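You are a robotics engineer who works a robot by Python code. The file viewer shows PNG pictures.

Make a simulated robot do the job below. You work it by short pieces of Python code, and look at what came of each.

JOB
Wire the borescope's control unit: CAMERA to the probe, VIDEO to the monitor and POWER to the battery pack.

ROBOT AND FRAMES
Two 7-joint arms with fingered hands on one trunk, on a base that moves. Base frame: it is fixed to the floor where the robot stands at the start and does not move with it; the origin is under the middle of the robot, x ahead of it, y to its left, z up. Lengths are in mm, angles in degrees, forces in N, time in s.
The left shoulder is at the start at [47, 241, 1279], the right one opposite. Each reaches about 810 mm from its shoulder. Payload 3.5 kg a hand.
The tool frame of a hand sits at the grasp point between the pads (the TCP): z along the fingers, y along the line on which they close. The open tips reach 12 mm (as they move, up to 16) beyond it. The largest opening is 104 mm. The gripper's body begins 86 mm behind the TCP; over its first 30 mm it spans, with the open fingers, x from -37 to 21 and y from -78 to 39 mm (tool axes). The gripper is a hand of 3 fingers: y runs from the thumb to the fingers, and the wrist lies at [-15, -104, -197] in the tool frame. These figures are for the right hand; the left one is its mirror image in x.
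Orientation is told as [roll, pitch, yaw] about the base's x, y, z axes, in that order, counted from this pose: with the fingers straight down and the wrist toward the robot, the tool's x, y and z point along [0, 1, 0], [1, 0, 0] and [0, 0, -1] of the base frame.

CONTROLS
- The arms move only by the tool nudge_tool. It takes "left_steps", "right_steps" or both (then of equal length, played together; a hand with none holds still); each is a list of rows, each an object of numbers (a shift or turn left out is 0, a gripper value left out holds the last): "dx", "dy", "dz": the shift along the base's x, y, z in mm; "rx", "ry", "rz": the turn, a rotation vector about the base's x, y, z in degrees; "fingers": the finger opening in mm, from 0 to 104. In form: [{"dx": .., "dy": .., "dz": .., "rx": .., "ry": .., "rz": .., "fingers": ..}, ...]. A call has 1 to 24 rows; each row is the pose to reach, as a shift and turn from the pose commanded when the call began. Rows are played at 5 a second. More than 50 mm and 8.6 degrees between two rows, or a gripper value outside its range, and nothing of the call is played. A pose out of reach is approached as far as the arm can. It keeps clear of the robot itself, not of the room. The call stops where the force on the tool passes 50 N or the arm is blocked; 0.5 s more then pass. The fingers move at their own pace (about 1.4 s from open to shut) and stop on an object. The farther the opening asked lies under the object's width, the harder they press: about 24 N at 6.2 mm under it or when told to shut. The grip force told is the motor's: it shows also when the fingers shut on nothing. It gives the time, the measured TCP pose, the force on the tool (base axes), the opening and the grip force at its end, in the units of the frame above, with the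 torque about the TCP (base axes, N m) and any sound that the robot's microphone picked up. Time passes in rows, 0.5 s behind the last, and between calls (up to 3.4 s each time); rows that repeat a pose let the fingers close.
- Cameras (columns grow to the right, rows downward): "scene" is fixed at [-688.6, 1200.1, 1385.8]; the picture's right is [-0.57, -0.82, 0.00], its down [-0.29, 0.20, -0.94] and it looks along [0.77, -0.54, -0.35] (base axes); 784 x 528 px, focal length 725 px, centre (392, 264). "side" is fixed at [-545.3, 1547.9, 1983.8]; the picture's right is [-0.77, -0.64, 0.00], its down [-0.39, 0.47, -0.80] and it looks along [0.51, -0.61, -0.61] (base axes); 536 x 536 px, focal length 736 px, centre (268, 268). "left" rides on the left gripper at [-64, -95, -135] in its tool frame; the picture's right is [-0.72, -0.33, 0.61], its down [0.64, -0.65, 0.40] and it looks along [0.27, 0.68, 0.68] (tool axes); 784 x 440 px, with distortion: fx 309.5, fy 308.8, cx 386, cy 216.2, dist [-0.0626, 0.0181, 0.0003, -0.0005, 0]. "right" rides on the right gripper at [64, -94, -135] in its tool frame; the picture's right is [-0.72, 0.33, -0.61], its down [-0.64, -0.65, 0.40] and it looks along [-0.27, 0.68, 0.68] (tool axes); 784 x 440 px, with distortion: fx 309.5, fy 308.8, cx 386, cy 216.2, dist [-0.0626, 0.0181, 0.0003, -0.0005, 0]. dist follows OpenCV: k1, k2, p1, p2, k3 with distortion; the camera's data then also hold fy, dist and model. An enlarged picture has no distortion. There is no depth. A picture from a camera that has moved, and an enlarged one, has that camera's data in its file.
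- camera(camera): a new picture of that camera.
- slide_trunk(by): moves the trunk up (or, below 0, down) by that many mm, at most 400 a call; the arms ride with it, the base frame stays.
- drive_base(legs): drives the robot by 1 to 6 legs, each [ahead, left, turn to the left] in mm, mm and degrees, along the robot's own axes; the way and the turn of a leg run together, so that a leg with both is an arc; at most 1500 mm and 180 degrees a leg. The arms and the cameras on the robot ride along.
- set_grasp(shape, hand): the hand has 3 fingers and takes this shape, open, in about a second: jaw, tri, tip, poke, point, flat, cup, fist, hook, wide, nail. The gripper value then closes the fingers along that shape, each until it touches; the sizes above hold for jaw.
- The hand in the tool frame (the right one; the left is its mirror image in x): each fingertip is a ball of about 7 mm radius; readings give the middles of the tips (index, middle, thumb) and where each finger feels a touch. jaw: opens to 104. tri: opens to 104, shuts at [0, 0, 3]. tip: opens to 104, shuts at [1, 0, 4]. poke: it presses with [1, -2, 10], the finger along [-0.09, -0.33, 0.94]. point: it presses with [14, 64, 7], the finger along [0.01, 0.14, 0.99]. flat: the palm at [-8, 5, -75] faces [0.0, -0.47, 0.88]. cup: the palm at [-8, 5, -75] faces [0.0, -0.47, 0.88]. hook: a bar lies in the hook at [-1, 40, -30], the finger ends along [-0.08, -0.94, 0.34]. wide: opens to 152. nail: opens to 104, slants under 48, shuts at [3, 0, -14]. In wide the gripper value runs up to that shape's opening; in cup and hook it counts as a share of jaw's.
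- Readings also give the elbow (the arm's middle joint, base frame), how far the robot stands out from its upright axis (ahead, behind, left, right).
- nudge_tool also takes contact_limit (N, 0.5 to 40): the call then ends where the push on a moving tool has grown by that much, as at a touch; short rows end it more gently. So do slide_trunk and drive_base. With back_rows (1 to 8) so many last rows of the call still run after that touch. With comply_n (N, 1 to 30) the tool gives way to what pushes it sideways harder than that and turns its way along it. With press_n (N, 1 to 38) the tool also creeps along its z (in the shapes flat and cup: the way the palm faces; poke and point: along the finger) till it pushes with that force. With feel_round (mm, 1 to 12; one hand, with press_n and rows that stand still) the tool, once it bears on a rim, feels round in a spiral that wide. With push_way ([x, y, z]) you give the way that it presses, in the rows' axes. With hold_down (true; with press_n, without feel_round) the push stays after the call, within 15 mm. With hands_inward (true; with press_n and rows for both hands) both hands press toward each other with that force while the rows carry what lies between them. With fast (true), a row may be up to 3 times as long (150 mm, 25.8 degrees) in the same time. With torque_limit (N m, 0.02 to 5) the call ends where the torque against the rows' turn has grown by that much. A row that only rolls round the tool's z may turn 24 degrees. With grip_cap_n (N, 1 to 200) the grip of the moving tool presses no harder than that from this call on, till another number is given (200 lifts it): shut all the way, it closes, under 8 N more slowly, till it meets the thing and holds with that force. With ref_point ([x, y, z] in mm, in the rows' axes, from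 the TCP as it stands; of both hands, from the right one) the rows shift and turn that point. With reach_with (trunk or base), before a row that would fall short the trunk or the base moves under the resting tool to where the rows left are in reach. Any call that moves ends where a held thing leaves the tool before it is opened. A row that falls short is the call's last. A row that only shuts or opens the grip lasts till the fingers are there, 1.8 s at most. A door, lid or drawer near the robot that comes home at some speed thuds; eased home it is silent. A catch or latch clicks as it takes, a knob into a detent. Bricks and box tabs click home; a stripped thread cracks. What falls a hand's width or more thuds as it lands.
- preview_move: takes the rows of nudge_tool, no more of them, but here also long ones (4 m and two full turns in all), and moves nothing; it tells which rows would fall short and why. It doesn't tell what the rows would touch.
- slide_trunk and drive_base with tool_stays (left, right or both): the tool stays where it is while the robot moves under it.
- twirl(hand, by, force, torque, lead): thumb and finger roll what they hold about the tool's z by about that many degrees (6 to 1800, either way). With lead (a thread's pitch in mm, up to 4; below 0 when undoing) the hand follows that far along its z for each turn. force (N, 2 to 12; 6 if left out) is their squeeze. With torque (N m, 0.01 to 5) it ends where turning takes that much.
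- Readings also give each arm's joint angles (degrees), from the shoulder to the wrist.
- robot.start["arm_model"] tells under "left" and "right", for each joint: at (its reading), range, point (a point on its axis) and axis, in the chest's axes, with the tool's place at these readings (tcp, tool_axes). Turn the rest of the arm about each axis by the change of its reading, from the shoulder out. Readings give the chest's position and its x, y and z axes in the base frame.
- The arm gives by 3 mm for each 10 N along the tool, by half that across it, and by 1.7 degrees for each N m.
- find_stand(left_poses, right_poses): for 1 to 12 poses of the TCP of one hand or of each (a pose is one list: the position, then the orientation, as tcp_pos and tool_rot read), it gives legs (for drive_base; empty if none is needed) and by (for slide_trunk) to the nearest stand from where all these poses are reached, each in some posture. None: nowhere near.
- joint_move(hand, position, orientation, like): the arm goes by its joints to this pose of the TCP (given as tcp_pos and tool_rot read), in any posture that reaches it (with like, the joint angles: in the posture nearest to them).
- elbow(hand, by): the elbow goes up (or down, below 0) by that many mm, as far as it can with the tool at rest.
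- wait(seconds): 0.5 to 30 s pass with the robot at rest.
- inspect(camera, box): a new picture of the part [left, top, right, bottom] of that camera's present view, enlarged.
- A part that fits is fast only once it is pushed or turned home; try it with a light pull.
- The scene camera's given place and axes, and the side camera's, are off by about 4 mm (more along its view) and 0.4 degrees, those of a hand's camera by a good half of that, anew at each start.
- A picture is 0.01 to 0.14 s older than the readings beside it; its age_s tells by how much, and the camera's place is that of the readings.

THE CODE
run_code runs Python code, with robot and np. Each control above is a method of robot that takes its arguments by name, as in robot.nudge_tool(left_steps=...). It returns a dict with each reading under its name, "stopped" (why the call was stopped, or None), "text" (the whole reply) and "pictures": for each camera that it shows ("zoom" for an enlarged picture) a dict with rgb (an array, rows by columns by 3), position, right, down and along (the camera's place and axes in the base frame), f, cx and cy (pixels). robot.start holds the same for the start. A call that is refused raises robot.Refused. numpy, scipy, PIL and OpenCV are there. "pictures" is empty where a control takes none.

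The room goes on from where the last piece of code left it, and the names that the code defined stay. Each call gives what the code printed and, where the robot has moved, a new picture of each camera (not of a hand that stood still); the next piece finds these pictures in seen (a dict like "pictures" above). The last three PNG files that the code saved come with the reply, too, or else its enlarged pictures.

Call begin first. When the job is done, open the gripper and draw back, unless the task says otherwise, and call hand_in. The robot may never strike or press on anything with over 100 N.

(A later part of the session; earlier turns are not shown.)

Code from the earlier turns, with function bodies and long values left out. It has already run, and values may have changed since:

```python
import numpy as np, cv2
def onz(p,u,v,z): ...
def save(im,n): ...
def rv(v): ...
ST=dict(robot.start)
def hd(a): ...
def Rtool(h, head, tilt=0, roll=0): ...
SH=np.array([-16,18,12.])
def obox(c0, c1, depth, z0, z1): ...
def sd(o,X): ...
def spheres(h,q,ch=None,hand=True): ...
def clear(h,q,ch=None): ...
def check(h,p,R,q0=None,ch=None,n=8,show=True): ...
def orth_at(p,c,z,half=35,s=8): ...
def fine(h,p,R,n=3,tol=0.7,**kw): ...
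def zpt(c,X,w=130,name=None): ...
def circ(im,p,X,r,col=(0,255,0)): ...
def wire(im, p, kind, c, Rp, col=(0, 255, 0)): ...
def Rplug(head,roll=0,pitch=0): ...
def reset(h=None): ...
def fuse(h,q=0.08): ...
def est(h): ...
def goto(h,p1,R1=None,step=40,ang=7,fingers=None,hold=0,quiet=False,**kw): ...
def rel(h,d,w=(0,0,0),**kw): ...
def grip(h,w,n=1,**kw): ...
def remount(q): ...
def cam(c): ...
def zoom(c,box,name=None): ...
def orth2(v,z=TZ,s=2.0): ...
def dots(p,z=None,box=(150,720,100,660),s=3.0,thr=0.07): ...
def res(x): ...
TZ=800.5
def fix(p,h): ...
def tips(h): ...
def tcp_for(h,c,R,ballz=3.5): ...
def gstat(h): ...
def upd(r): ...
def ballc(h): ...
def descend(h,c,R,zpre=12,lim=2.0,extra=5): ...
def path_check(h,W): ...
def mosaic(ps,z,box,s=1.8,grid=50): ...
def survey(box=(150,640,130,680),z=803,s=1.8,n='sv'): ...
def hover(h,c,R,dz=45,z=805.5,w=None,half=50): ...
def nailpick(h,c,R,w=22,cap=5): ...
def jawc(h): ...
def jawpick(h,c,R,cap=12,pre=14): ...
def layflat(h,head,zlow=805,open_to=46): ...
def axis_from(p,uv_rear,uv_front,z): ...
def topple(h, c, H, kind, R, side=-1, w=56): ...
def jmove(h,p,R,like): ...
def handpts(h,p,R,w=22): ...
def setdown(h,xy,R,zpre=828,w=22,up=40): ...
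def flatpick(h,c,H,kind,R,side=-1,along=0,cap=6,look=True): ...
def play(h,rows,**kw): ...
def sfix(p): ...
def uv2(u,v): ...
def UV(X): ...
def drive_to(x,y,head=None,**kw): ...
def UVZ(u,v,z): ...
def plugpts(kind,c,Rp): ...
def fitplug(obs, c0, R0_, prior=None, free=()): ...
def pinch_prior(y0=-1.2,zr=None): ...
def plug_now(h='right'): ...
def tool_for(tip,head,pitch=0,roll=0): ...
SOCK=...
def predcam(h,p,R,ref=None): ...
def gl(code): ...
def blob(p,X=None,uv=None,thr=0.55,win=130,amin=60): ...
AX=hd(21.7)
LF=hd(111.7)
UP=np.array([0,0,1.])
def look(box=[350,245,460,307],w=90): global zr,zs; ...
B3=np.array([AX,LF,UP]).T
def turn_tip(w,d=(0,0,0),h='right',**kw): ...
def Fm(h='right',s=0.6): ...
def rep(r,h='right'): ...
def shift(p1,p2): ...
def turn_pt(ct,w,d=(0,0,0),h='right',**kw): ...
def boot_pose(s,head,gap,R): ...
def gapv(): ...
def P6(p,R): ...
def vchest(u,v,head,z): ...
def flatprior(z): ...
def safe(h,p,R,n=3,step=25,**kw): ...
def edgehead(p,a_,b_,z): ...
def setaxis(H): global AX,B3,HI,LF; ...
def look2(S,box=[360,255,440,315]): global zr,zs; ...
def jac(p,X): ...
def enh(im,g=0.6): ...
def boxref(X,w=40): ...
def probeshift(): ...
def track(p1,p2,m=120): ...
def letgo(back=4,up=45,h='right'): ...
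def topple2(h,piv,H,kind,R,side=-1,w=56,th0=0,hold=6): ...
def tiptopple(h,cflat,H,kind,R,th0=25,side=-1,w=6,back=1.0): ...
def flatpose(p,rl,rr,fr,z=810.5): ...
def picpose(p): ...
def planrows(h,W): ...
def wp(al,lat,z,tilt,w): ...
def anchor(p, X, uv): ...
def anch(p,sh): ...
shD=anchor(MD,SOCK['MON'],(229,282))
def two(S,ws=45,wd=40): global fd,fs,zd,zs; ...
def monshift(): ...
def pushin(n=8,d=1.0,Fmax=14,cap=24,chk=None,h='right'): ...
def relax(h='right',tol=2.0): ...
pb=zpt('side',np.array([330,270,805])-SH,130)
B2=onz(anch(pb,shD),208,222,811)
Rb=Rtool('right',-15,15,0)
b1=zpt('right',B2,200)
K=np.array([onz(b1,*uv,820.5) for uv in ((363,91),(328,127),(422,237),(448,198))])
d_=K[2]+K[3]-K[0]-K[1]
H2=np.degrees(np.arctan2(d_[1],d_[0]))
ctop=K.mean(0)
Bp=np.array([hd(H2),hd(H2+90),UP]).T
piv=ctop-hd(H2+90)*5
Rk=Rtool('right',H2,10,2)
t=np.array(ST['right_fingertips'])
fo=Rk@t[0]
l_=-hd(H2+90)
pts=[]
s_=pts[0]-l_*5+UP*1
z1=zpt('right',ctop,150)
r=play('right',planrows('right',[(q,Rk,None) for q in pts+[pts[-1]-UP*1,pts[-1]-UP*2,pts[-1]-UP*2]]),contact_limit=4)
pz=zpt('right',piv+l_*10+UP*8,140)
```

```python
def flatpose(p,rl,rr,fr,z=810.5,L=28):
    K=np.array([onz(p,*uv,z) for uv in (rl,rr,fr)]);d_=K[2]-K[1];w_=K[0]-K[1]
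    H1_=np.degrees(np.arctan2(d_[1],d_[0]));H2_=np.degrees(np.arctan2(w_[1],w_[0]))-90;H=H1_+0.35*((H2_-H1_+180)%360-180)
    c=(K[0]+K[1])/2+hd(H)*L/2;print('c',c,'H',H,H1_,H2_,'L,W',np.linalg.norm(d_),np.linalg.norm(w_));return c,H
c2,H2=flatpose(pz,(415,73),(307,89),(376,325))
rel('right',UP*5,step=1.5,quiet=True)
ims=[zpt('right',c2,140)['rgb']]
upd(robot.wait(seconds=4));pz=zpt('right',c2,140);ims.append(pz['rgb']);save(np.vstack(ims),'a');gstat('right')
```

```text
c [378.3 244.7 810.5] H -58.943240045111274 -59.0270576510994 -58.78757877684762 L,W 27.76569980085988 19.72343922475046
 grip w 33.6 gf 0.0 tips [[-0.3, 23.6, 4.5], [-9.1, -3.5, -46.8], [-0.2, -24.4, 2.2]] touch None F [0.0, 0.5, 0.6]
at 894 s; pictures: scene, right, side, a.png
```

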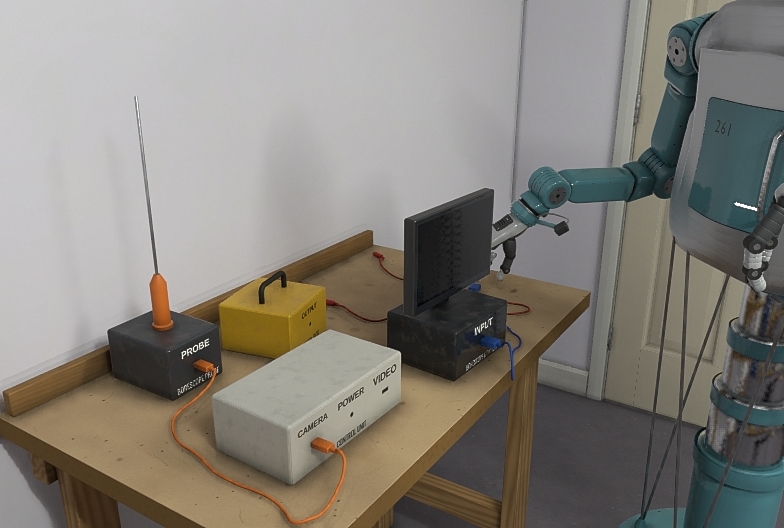

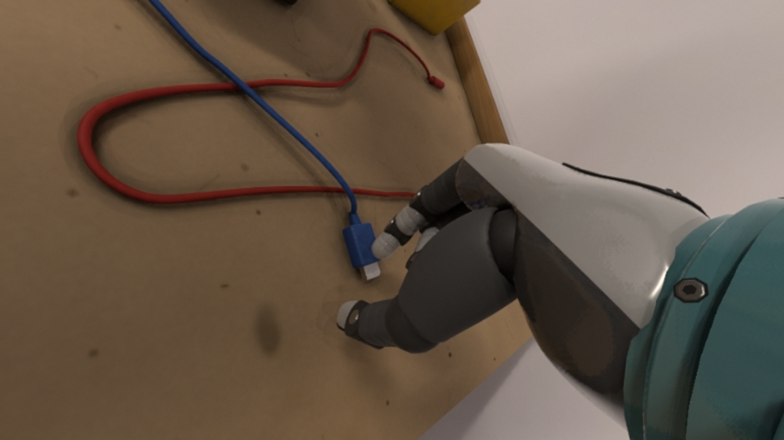

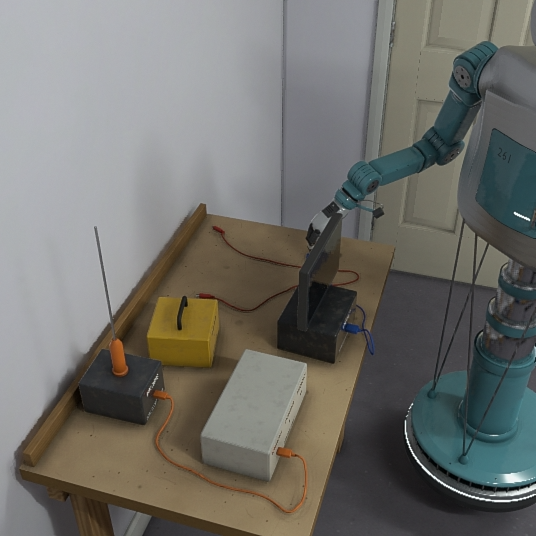

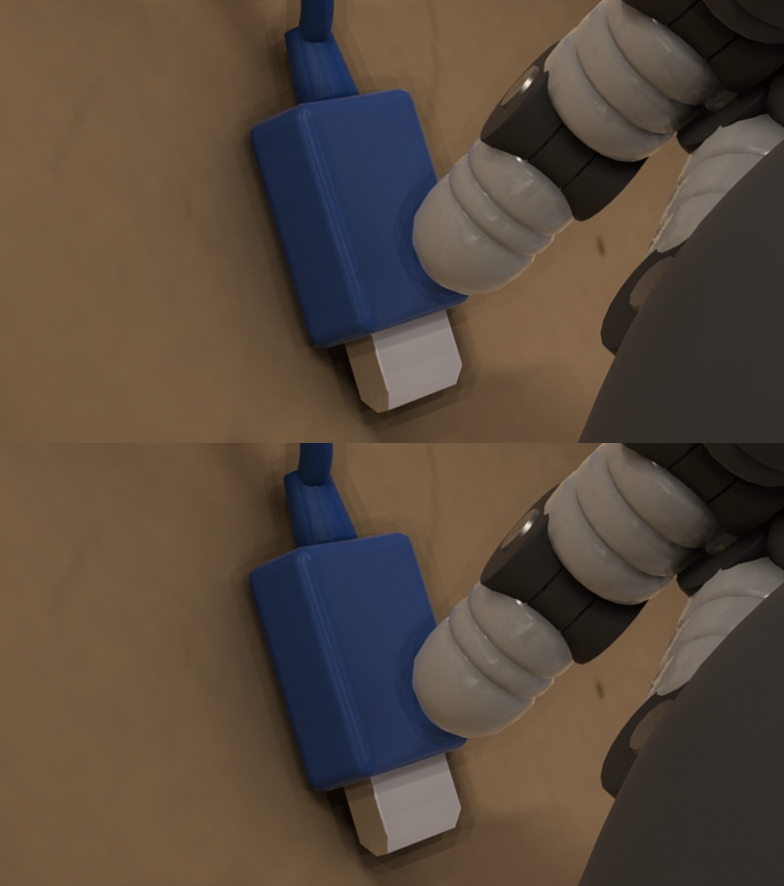

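```python
c2,H2=flatpose(pz,(409,89),(302,104),(367,339))
Rk=Rtool('right',H2,10,2);bc=np.array([0,-0.4,3.4])
t_=np.r_[(c2-hd(H2)*2.5)[:2],TZ+8.5]-Rk@bc
rel('right',UP*12,quiet=True)
path_check('right',[(t_+UP*25,Rk),(t_,Rk)])
safe('right',t_+UP*25,Rk,2,fingers=32)
pz=zpt('right',c2,140)
im=pz['rgb'].copy();wire(im,pz,'b',c2-UP*5,Rplug(H2));save(im,'a')
```

```text
c [377.9 246.3 810.5] H -59.794233302021254 -60.08073787116529 -59.26215338789662 L,W 28.209123619966427 19.489815151778345
err 0/0 end (57, 'screen', 'cam') worst (57, 'screen', 'cam') q [  3.   4.   4. 102. -27. -75.  35.] elbow [ 160.  -46. 1004.]
err 0/0 end (57, 'screen', 'cam') worst (57, 'screen', 'cam') q [  3.   3.   4.  97. -28. -70.  37.] elbow [ 159.  -46. 1004.]
at [377.  249.3 837.3] clear (58, 'screen', 'cam') q [2.7, 11.7, -2.9, 102.0, -22.0, -78.2, 42.5]
at 896 s; pictures: scene, right, side, a.png
```

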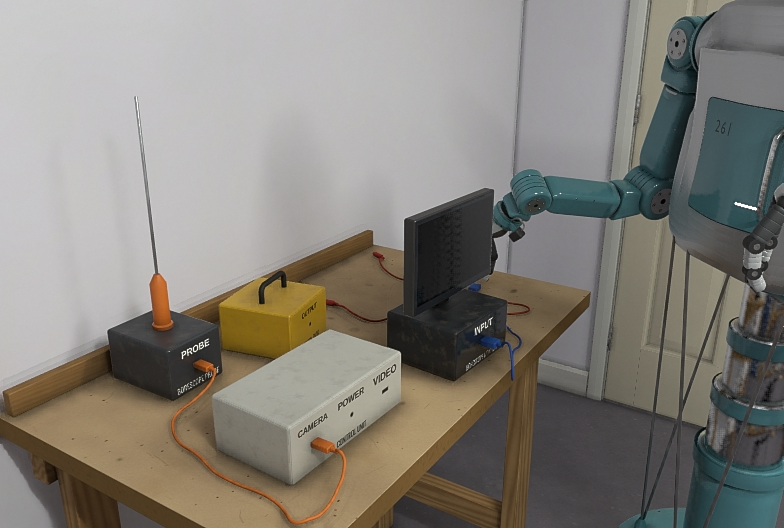

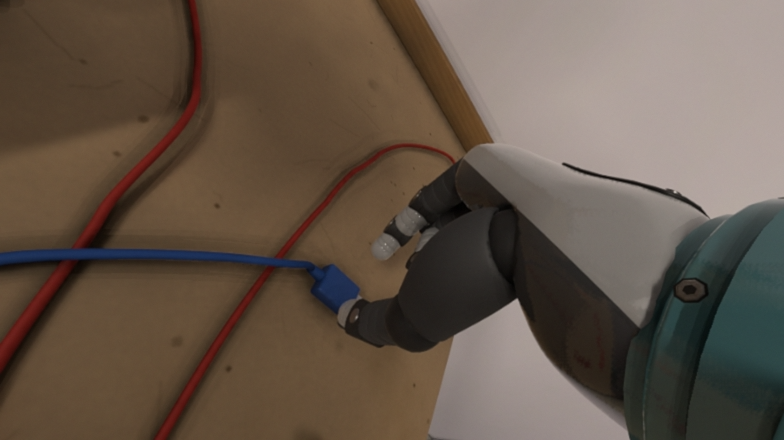

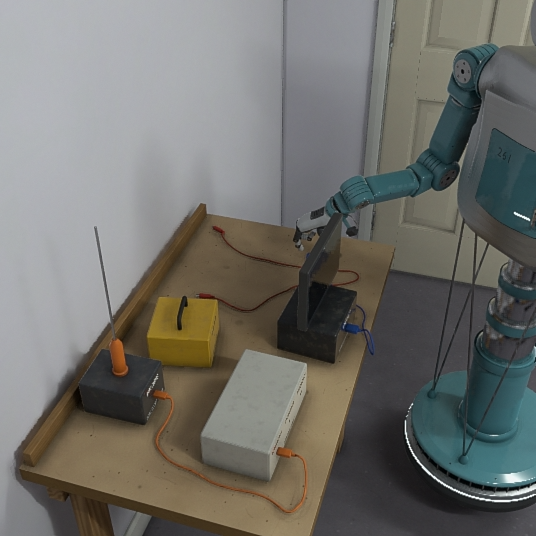

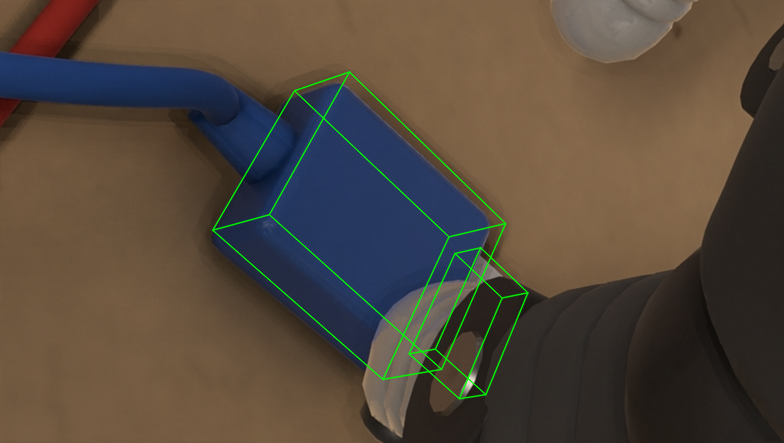

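```python
t_=t_-hd(H2+90)*0.8
goto('right',t_+UP*8,Rk,step=8,quiet=True)
r=goto('right',t_-UP*5,Rk,step=1.5,contact_limit=2.5,quiet=True);gstat('right');print(tips('right')[[0,2]].round(1).tolist())
play('right',[{'fingers':32}]*2,press_n=2.5,push_way=[0,0,-1])
r=play('right',[{'fingers':0}]*8,press_n=2.5,push_way=[0,0,-1],grip_cap_n=10);gstat('right')
rel('right',[0,0,24],step=6,quiet=True);gstat('right')
zr=zoom('right',[300,215,430,315]);save(zr['rgb'],'a')
```

```text
t899 stopped=stopped in row 7 (right hand): the force on the tool changed by as much as was asked; the commanded pose now lies on the row's line, as far along as the tool got
 right pos [376.1, 249.5, 813.5] rot [-9.9, -2.0, 30.4] F [-0.6, -0.7, 0.2] M [-0.02, 0.01, 0.02] w 32.2 gf 0.0 elbow [198.1, -60.0, 1010.2] q [2.4, 12.8, -5.1, 97.6, -22.1, -74.6, 46.5]
 right_touch: [None, None, [4.1, -28.1, 12.6]]
 grip w 32.2 gf 0.0 tips [[-0.5, 23.3, 3.8], [-9.1, -3.5, -46.8], [-0.7, -24.3, 3.3]] touch [None, None, [4.1, -28.1, 12.6]] F [-0.6, -0.7, 0.2]
[[396.9, 260.4, 810.7], [355.9, 236.2, 809.5]]
 grip w 15.3 gf 10.2 tips [[-0.3, 11.9, 3.6], [-8.0, -1.8, -57.9], [-1.0, -18.1, 3.3]] touch [[0.0, 8.4, 3.4], None, [-0.5, -15.2, 5.1]] F [-1.0, -1.1, 2.9]
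 grip w 14.6 gf 4.3 tips [[0.3, 13.5, 3.2], [-8.1, -2.2, -56.8], [0.7, -18.7, 3.3]] touch [[0.2, 7.5, 3.5], None, [-0.3, -12.5, 2.6]] F [-0.2, 0.3, 0.1]
at 904 s; pictures: scene, right, side, a.png
```

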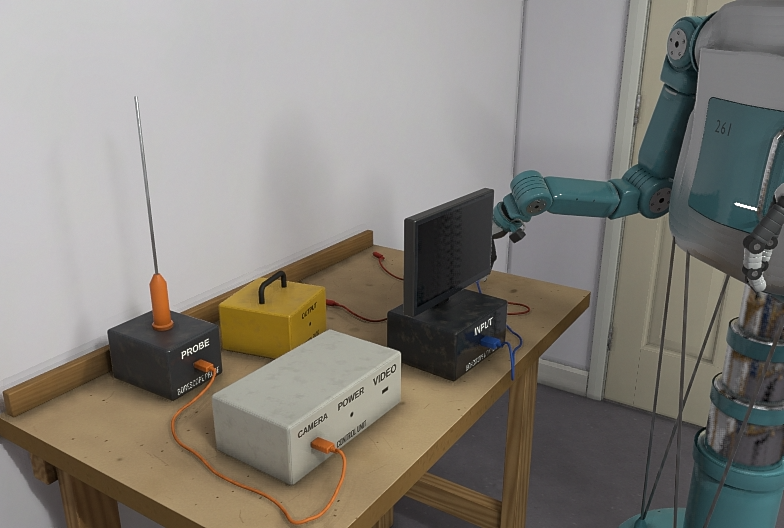

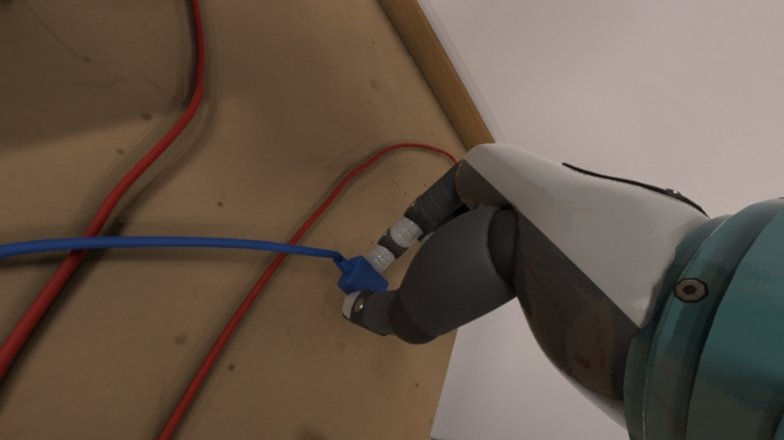

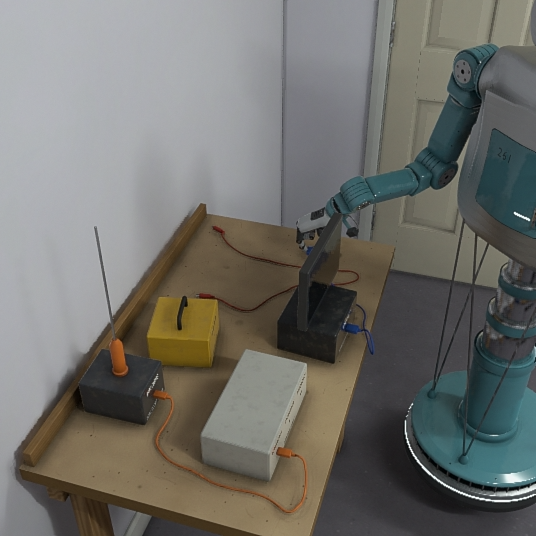

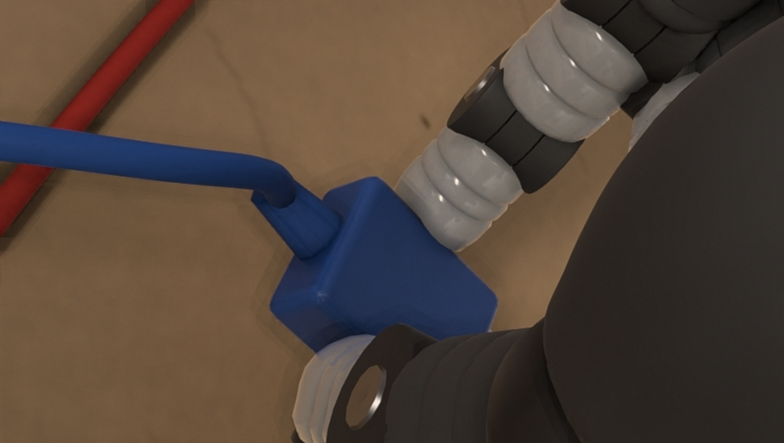

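```python
grip('right',0,4,grip_cap_n=11);gstat('right')
upd(robot.wait(seconds=2));gstat('right')
z2=zoom('right',[300,215,430,315]);save(np.vstack([zr['rgb'],z2['rgb']]),'a')
```

```text
grip w 14.6 gf 4.6 tips [[0.3, 13.5, 3.2], [-8.1, -2.2, -56.8], [0.7, -18.7, 3.3]] touch [[-0.5, 8.4, 3.5], None, [0.0, -12.9, 3.0]] F [0.5, -0.8, -0.4]
 grip w 14.6 gf 5.2 tips [[0.3, 13.5, 3.2], [-8.1, -2.2, -56.8], [-0.2, -17.6, 2.8]] touch [[0.0, 8.4, 4.1], None, [0.1, -13.3, 3.2]] F [-1.3, -0.1, -0.1]
at 907 s; pictures: scene, side, a.png
```

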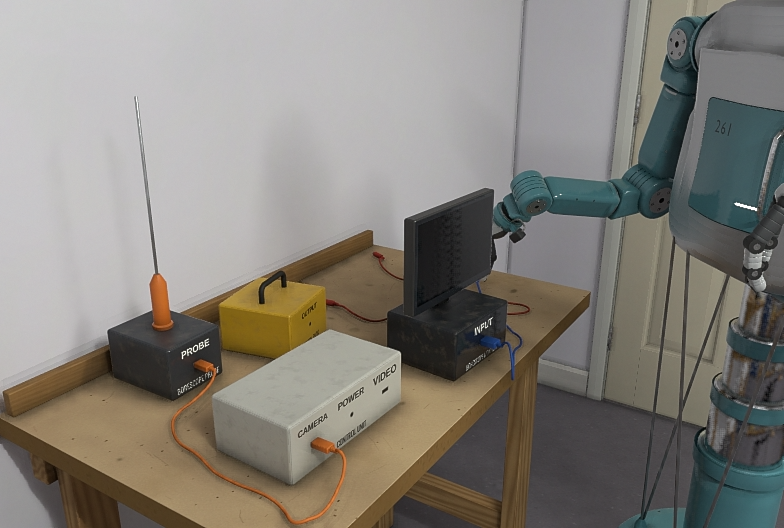

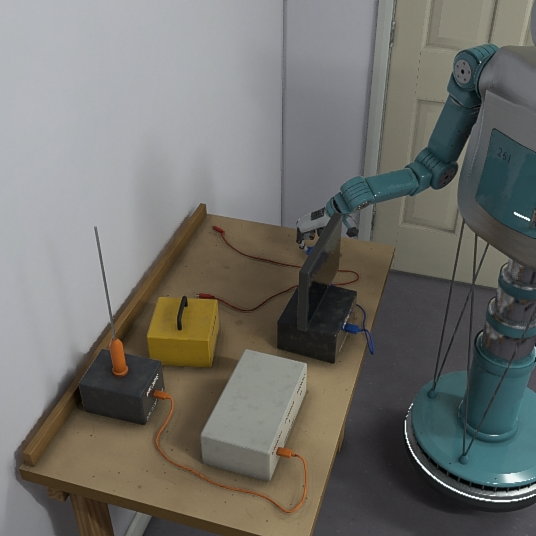

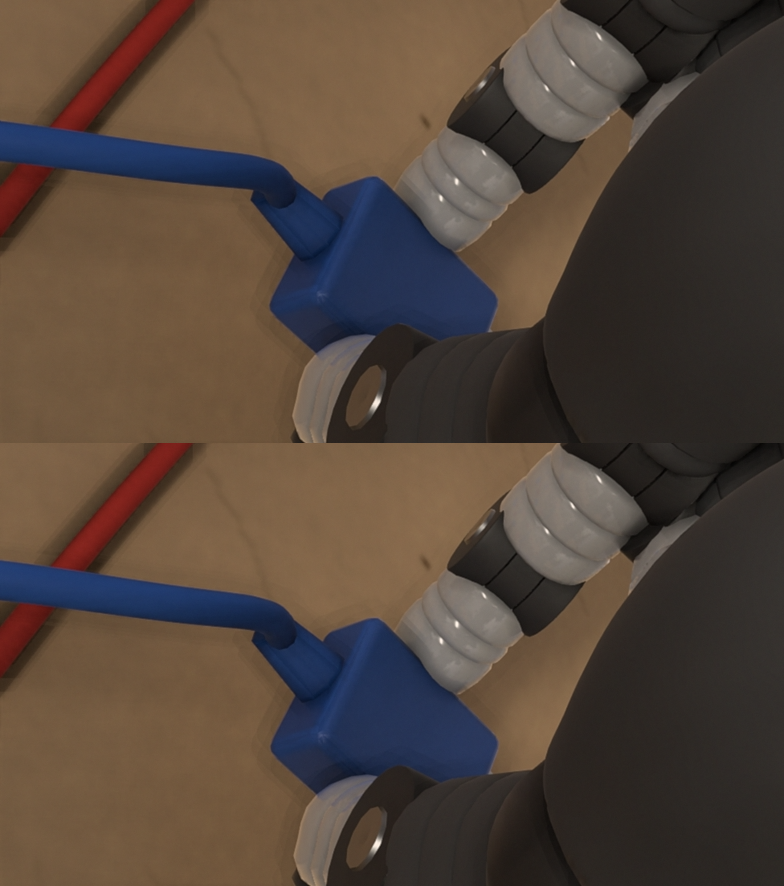

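```python
safe('right',UVZ(420,95,880),Rtool('right',-45,10,2),1,step=12)
safe('right',UVZ(340,105,895),Rtool('right',-5,10,2),2,step=12)
drive_to(*uv2(-300,21)[:2]);gstat('right')
safe('right',est('right')[0],Rtool('right',15,10,2),1,step=12)
s1=zpt('scene',UVZ(200,300,830)-SH,260)
drive_to(*uv2(-300,270)[:2]);gstat('right')
s2=zpt('scene',UVZ(200,380,830)-SH,260)
save(np.vstack([s1['rgb'],s2['rgb']]),'a')
```

```text
at [353.8 245.6 879.4] clear (89, 'screen', 'cam') q [-1.6, 18.4, -5.3, 115.2, -11.7, -80.8, 32.6]
at [276.3 223.9 894.5] clear (103, 'screen', 'palm') q [-13.6, 34.6, -9.4, 128.9, 11.9, -65.3, 12.2]
base [-282.2, -88.9, 69.9] [-295.   23.] None right [101.9, 152.1, 894.5] [151. 103.]
 grip w 15.3 gf 4.9 tips [[0.3, 13.5, 3.2], [-8.1, -2.2, -56.8], [-1.4, -17.7, 2.9]] touch [[0.2, 8.2, 4.4], None, [0.7, -12.3, 3.2]] F [-1.0, 0.2, -0.9]
at [102.3 152.4 894.9] clear (166, 'table', 'palm') q [-12.4, 48.6, -11.5, 125.4, 32.4, -52.6, -2.8]
base [-379.8, 135.2, 69.9] [-301.  268.] None right [4.9, 378.0, 893.4] [146. 349.]
 grip w 15.4 gf 5.1 tips [[0.3, 13.5, 3.2], [-8.1, -2.2, -56.8], [-1.4, -17.7, 2.9]] touch [[0.5, 7.9, 4.3], None, [-1.5, -12.8, 2.9]] F [0.4, -0.4, -0.1]
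at 917 s; pictures: scene, right, left, side, a.png
```

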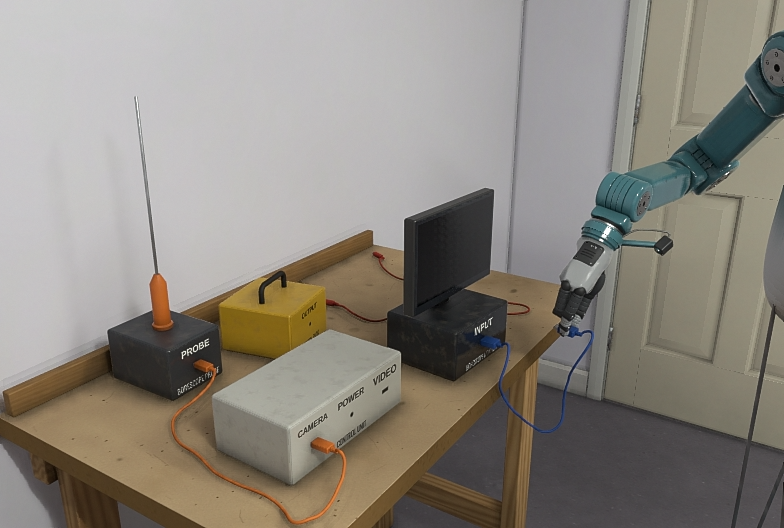

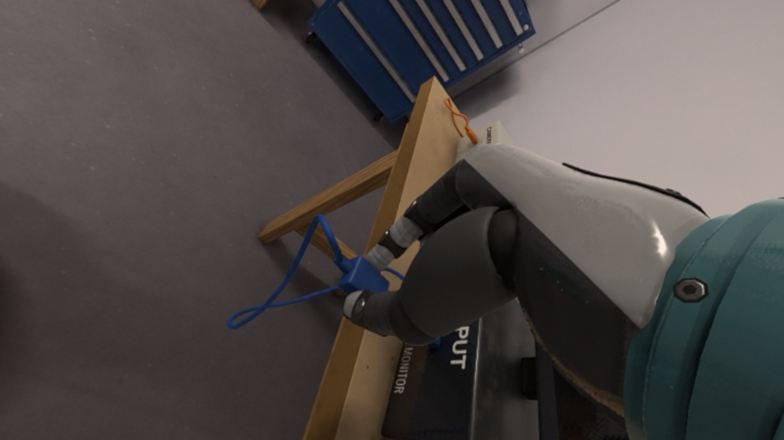

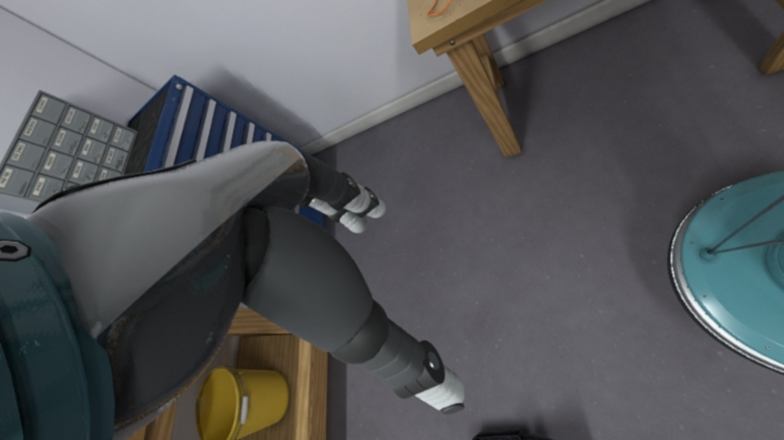

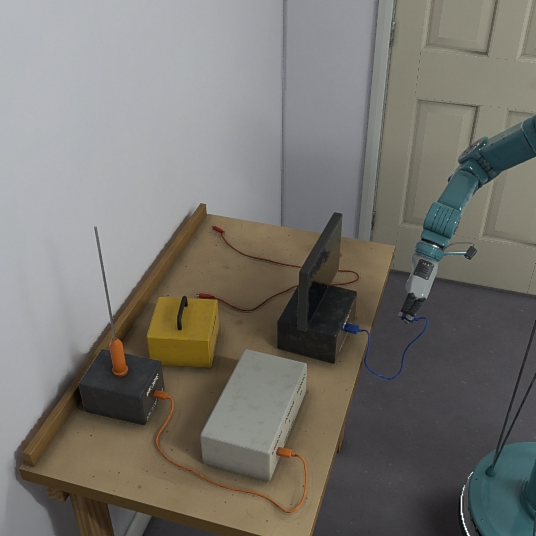

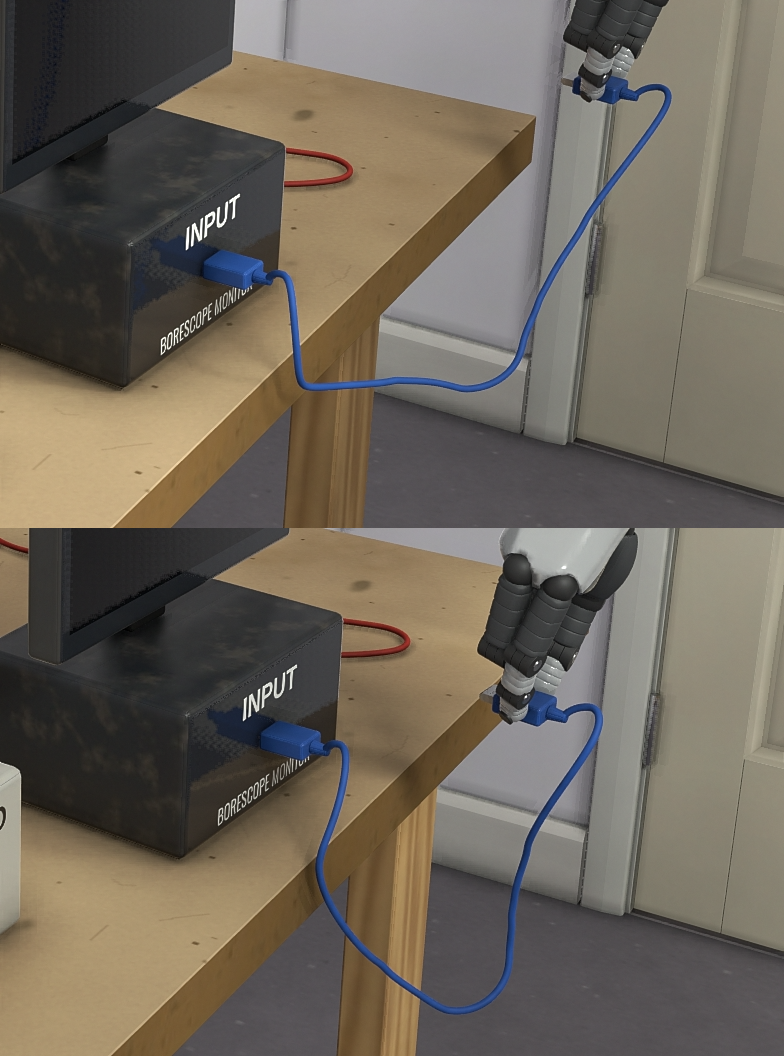

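```python
drive_to(*uv2(-300,530)[:2]);drive_to(*uv2(-215,535)[:2]);gstat('right')
setaxis(20.2);Rm_=Rtool('right',20.2,11,2)
VP=[]
for d_ in ((-55,30,75),(-50,15,85)):
    if not safe('right',SOCK['VID']+B3@np.array(d_),Rm_,2,step=15):break
    VP.append(zpt('right',SOCK['VID'],150))
VP.append(zpt('right',SOCK['POW'],150))
save(enh(np.vstack([v['rgb'] for v in VP]),0.9),'a')
MS=zpt('scene',SOCK['VID']-AX*14-SH,65);MD=zpt('side',SOCK['VID']-AX*14-SH,60);save(np.hstack([MS['rgb'],MD['rgb'][:528]]),'b')
p_,R_=tool_for(SOCK['VID']+AX*9,HI);path_check('right',[(p_-AX*40,R_),(p_,R_)])
```

```text
base [-481.7, 376.1, 70.1] [-306.  529.] None right [-93.9, 619.7, 894.3] [145. 610.]
base [-399.2, 416.1, 70.1] [-214.  535.] None right [-12.4, 659.1, 894.5] [235. 616.]
 grip w 15.3 gf 5.2 tips [[0.3, 13.5, 3.2], [-8.1, -2.2, -56.8], [0.0, -17.9, 2.6]] touch [[-0.5, 7.8, 4.7], None, [-0.3, -12.9, 2.7]] F [0.3, -0.8, -1.0]
at [ 19.  688.8 920.1] clear (60, 'screen', 'wrist') q [-3.3, 54.3, -13.2, 120.5, 44.8, -51.9, -10.4]
at [ 27.2 674.4 928.3] clear (52, 'screen', 'wrist') q [-7.1, 58.1, -9.6, 122.2, 48.0, -50.3, -10.2]
err 0/0 end (55, 'cu', 'palm') worst (51, 'screen', 'wrist') q [-11.  51. -14. 113.  41. -41. -15.] elbow [  53.  276. 1110.]
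err 0/0 end (18, 'screen', 'wrist') worst (18, 'screen', 'wrist') q [ -5.  55. -16. 106.  50. -38. -21.] elbow [  69.  292. 1121.]
at 925 s; pictures: scene, right, left, side, a.png, b.png
```

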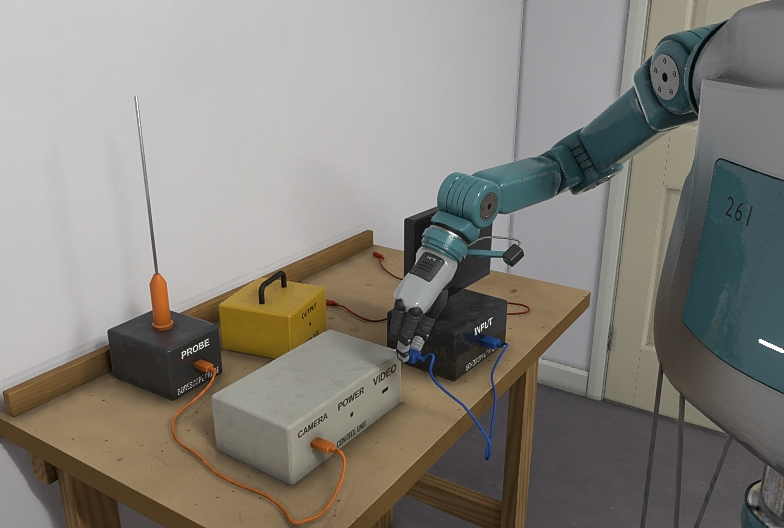

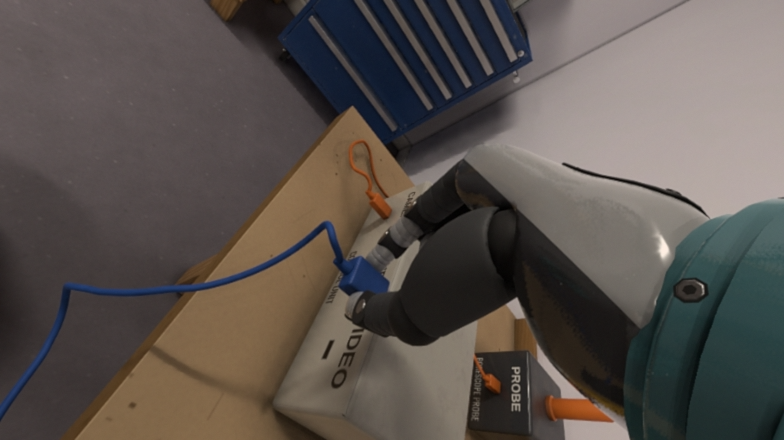

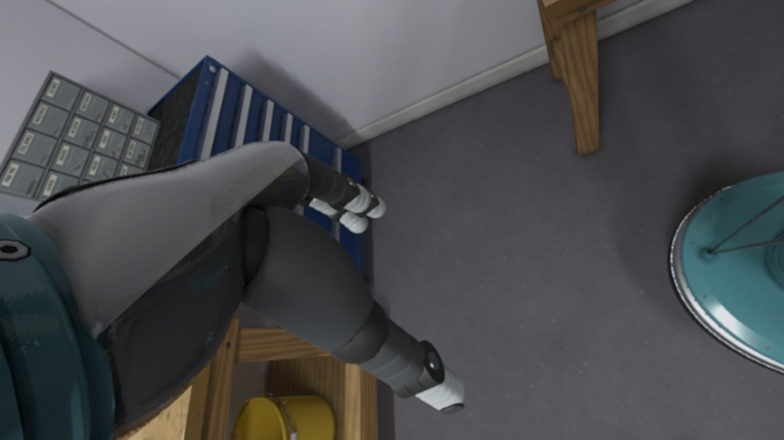

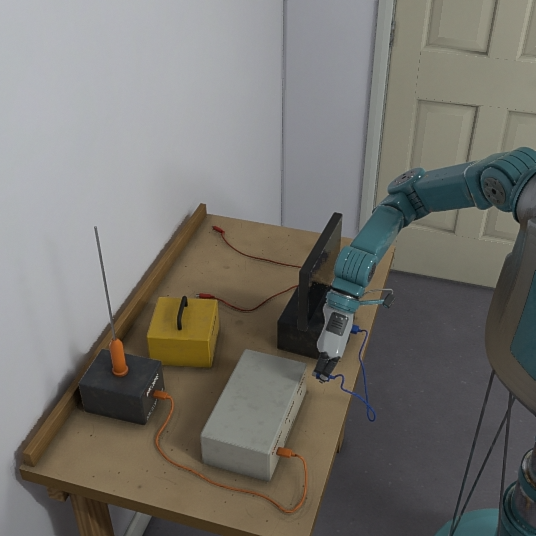

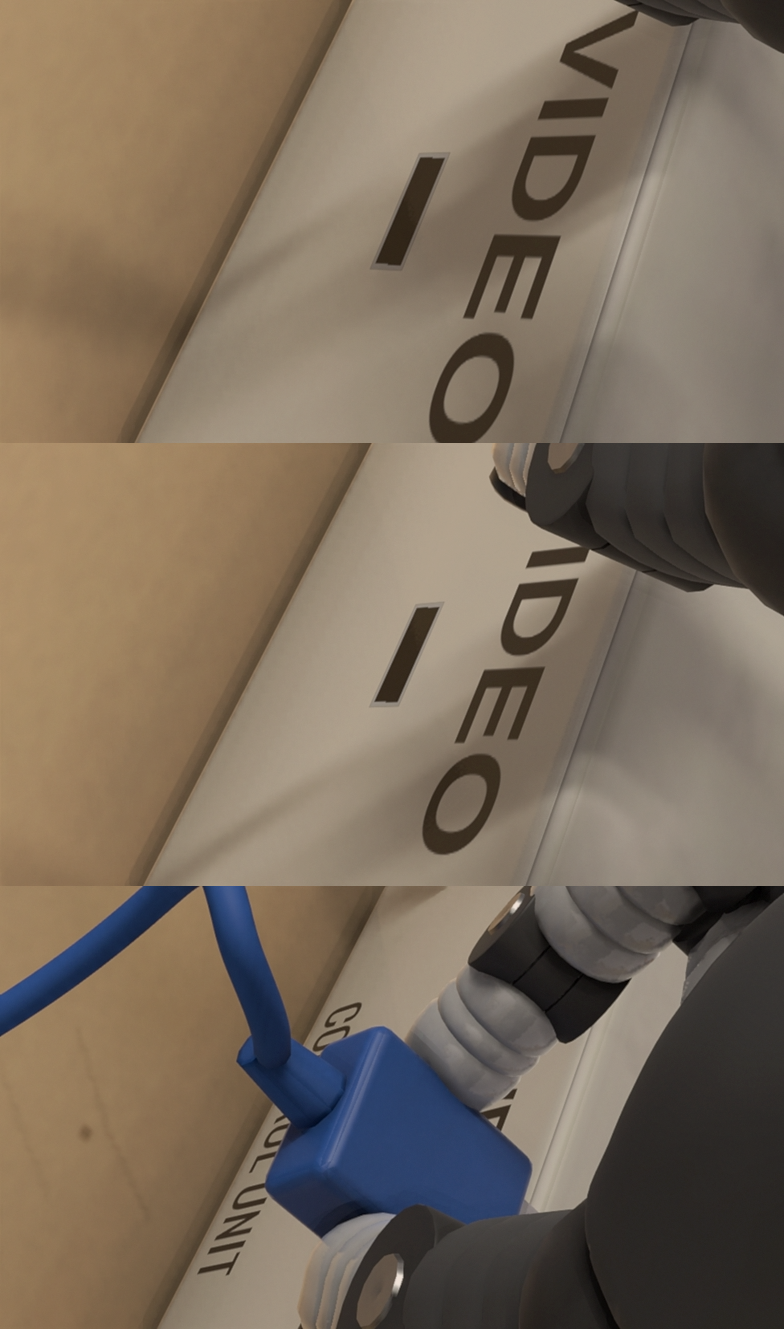

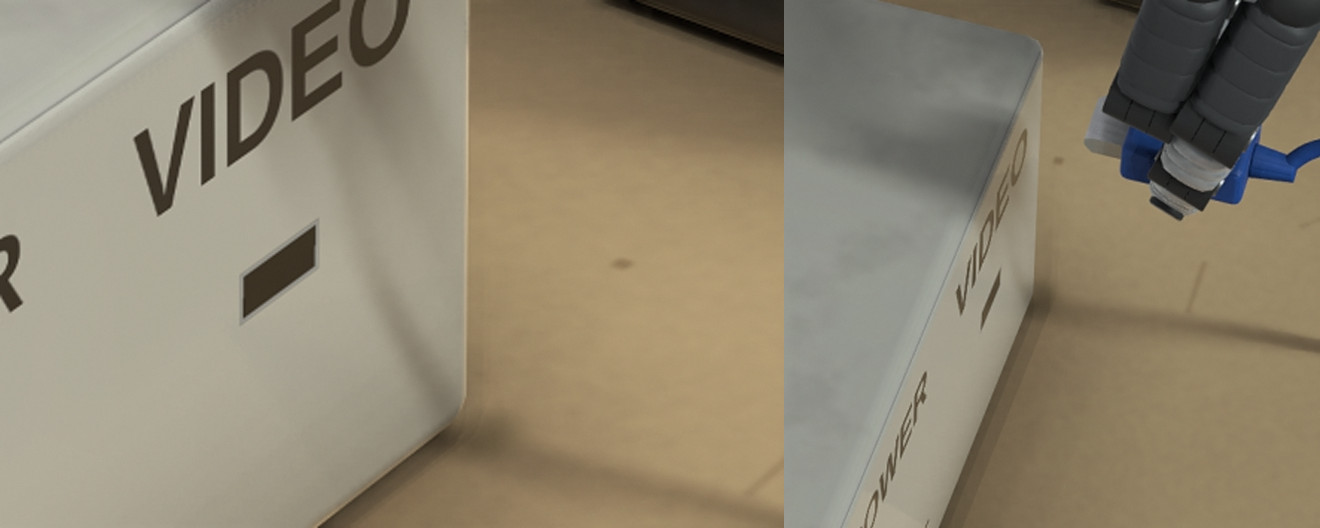

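```python
o_=[(VP[0],*blob(VP[0],uv=(410,210),thr=0.5,win=90)[0]),(VP[1],*blob(VP[1],uv=(407,211),thr=0.5,win=90)[0])]
print([onz(*o,844.5).round(1).tolist() for o in o_],edgehead(VP[0],(352,0),(135,440),802),edgehead(VP[1],(372,0),(146,440),802))
SOCK['VID']=np.mean([onz(*o,844.5) for o in o_],0)
cs=blob(MS,uv=(279,271),thr=0.6,win=70)[0];cd=blob(MD,uv=(207,301),thr=0.75,win=35,amin=30)[0];print(cs,cd)
shS=anchor(MS,SOCK['VID'],cs);shD=anchor(MD,SOCK['VID'],cd);print(shS,shD)
HOLD={'c':np.array([-4.0,-2.5,8.5]),'R':Rtool('right',0,10,2).T,'kind':'b'}
p_,R_=tool_for(SOCK['VID']-AX*15,HI)
safe('right',p_-AX*12,R_,2,step=15);goto('right',p_,R_,step=4,contact_limit=2)
zs=zpt('scene',SOCK['VID']-AX*26-shS,65);zd=zpt('side',SOCK['VID']-AX*26-shD,50);zr=zoom('right',[300,215,430,315])
save(enh(zs['rgb'],0.8),'a');save(enh(zd['rgb'],0.8),'b');save(enh(zr['rgb'],0.8),'c')
```

```text
[[80.2, 679.6, 844.5], [80.3, 680.1, 844.5]] (np.float64(20.9), array([ 68.4, 715.3, 802. ]), array([ 93.5, 649.7, 802. ])) (np.float64(21.2), array([ 65.9, 722.4, 802. ]), array([ 94.6, 648.5, 802. ]))
[278.7 271.2] [206.3 298.7]
[-14.4  16.   16.1] [-11.4  12.6  18.6]
at [ 26.9 664.1 852. ] clear (46, 'screen', 'wrist') q [-8.7, 52.9, -15.7, 111.2, 45.7, -40.1, -17.3]
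t929 stopped=None
 right pos [40.1, 667.3, 852.2] rot [-10.1, -1.9, 110.3] F [0.1, 0.4, 0.7] M [-0.02, -0.02, 0.02] w 14.4 gf 5.0 elbow [65.9, 287.2, 1116.5] q [-7.2, 54.0, -16.2, 109.1, 48.6, -39.1, -19.3]
 right_touch: [[-0.2, 8.3, 4.2], None, [-0.5, -12.2, 3.1]]
at 929 s; pictures: scene, right, side, a.png, b.png, c.png
```

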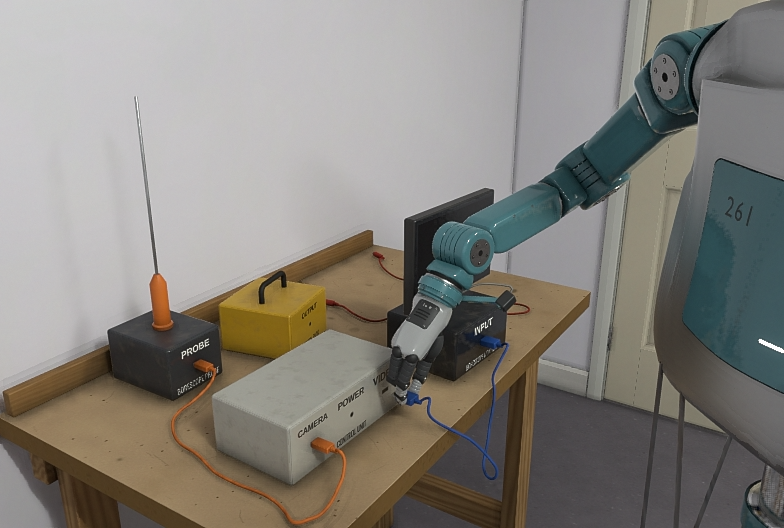

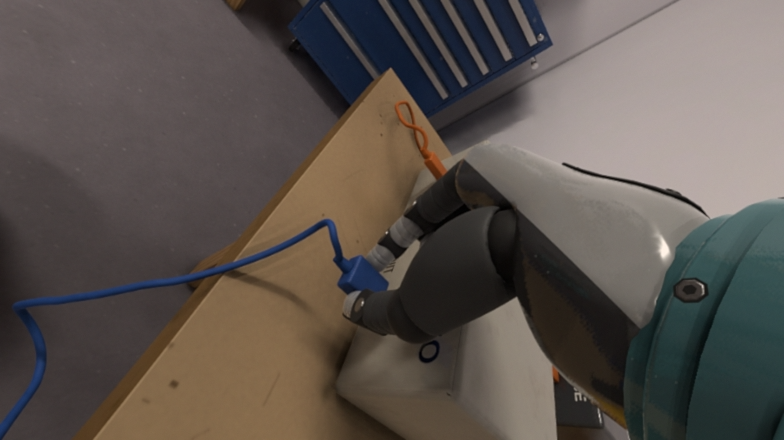

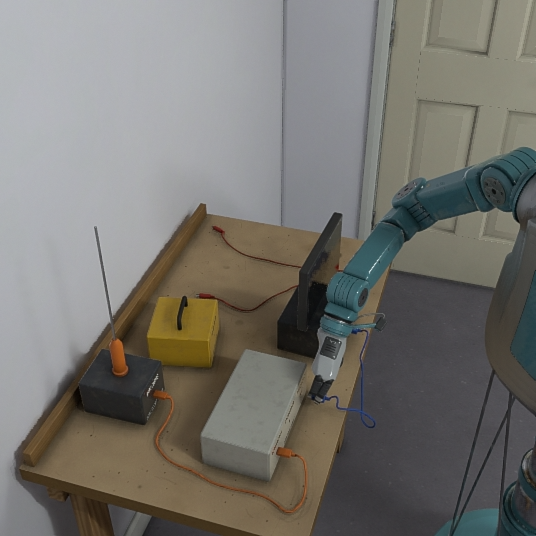

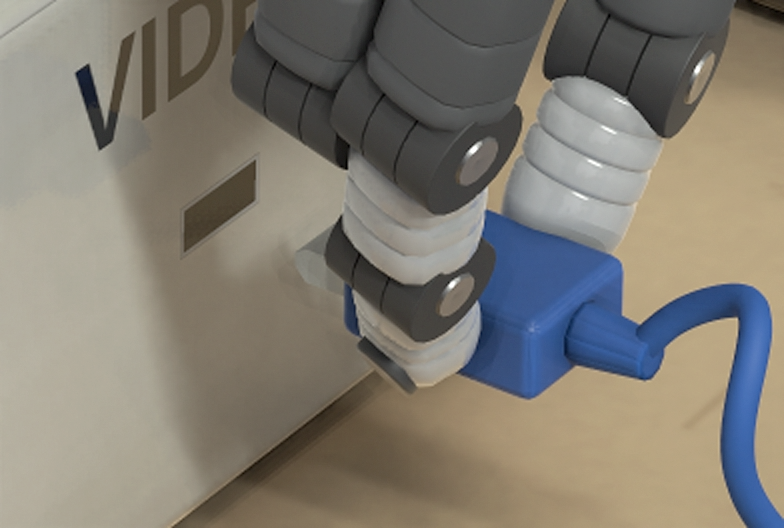

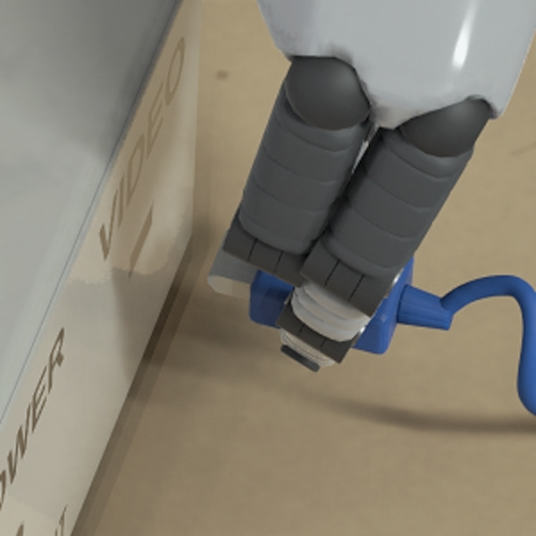

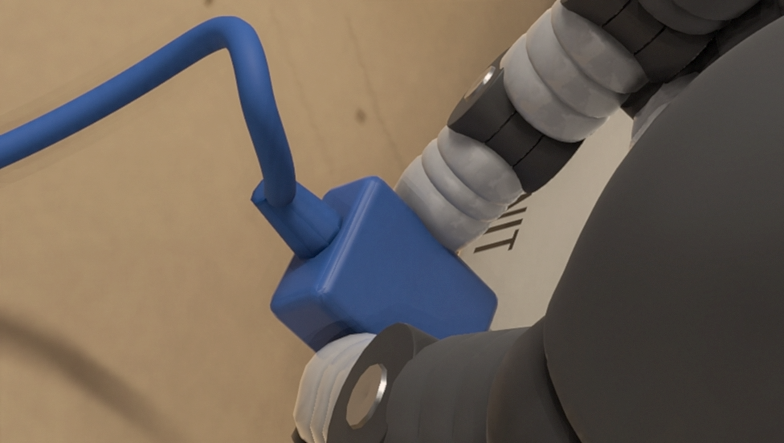

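```python
setaxis(20.7)
fs,fd=anch(zs,shS),anch(zd,shD)
obs=[(fs,(23,5.5,0),(296,262)),(fs,(14,10,-5),(344,330)),(fs,(-14,10,5),(533,323)),(fs,(-14,10,-5),(532,402)),(fs,(-14,-10,5),(623,256)),(fs,(-24,0,0),(653,356)),
(fd,(23,5.5,0),(208,280)),(fd,(14,10,-5),(248,321)),(fd,(-14,10,-5),(385,357)),(fd,(-14,-10,5),(417,255)),(fd,(-24,0,0),(450,315)),
(zr,(-14,10,5),(378,173)),(zr,(-14,-10,5),(323,294)),(zr,(-14,-10,-5),(268,304)),(zr,(14,10,5),(501,299)),(zr,(-24,0,0),(268,190))]
c,Rp=plug_now();c1,R1,off=fitplug(obs,c,Rp,None,free=(zr,))
print('tip-slot',(c1+23*R1[:,0]-SOCK['VID'])@B3)
pE,RE=est('right');HOLD={'c':RE.T@(c1+R1[:,0]-pE),'R':RE.T@R1,'kind':'b'};print(HOLD['c'])
p_,R_=tool_for(SOCK['VID']-AX*3.5,HI,1.0)
goto('right',p_,R_,step=3,ang=1,contact_limit=2,hold=1)
two(SOCK['VID'])
```

```text
fit rms px 2.8 c [ 43.5 666.2 845. ] head,pitch,roll [21.2  0.1 -0.6] [ 7.5 -6. ]
tip-slot [-16.2   0.4   0.5]
[-2.8 -2.6  7.8]
t930 stopped=None
 right pos [51.4, 670.3, 850.6] rot [-10.9, -2.5, 109.9] F [1.4, -0.1, -0.5] M [-0.01, -0.01, 0.01] w 14.4 gf 4.9 elbow [65.9, 288.8, 1120.4] q [-6.5, 54.4, -16.3, 107.0, 49.9, -37.5, -20.7]
 right_touch: [[0.0, 8.6, 4.2], None, [0.0, -12.9, 3.1]]
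scene [303. 274.] [[-8.78, -3.1], [-6.11, 4.55], [-0.04, -9.37]] side [219. 285.] [[-6.04, -1.51], [-1.83, 4.42], [0.17, -4.37]]
at 930 s; pictures: scene, right, side, a.png, b.png
```

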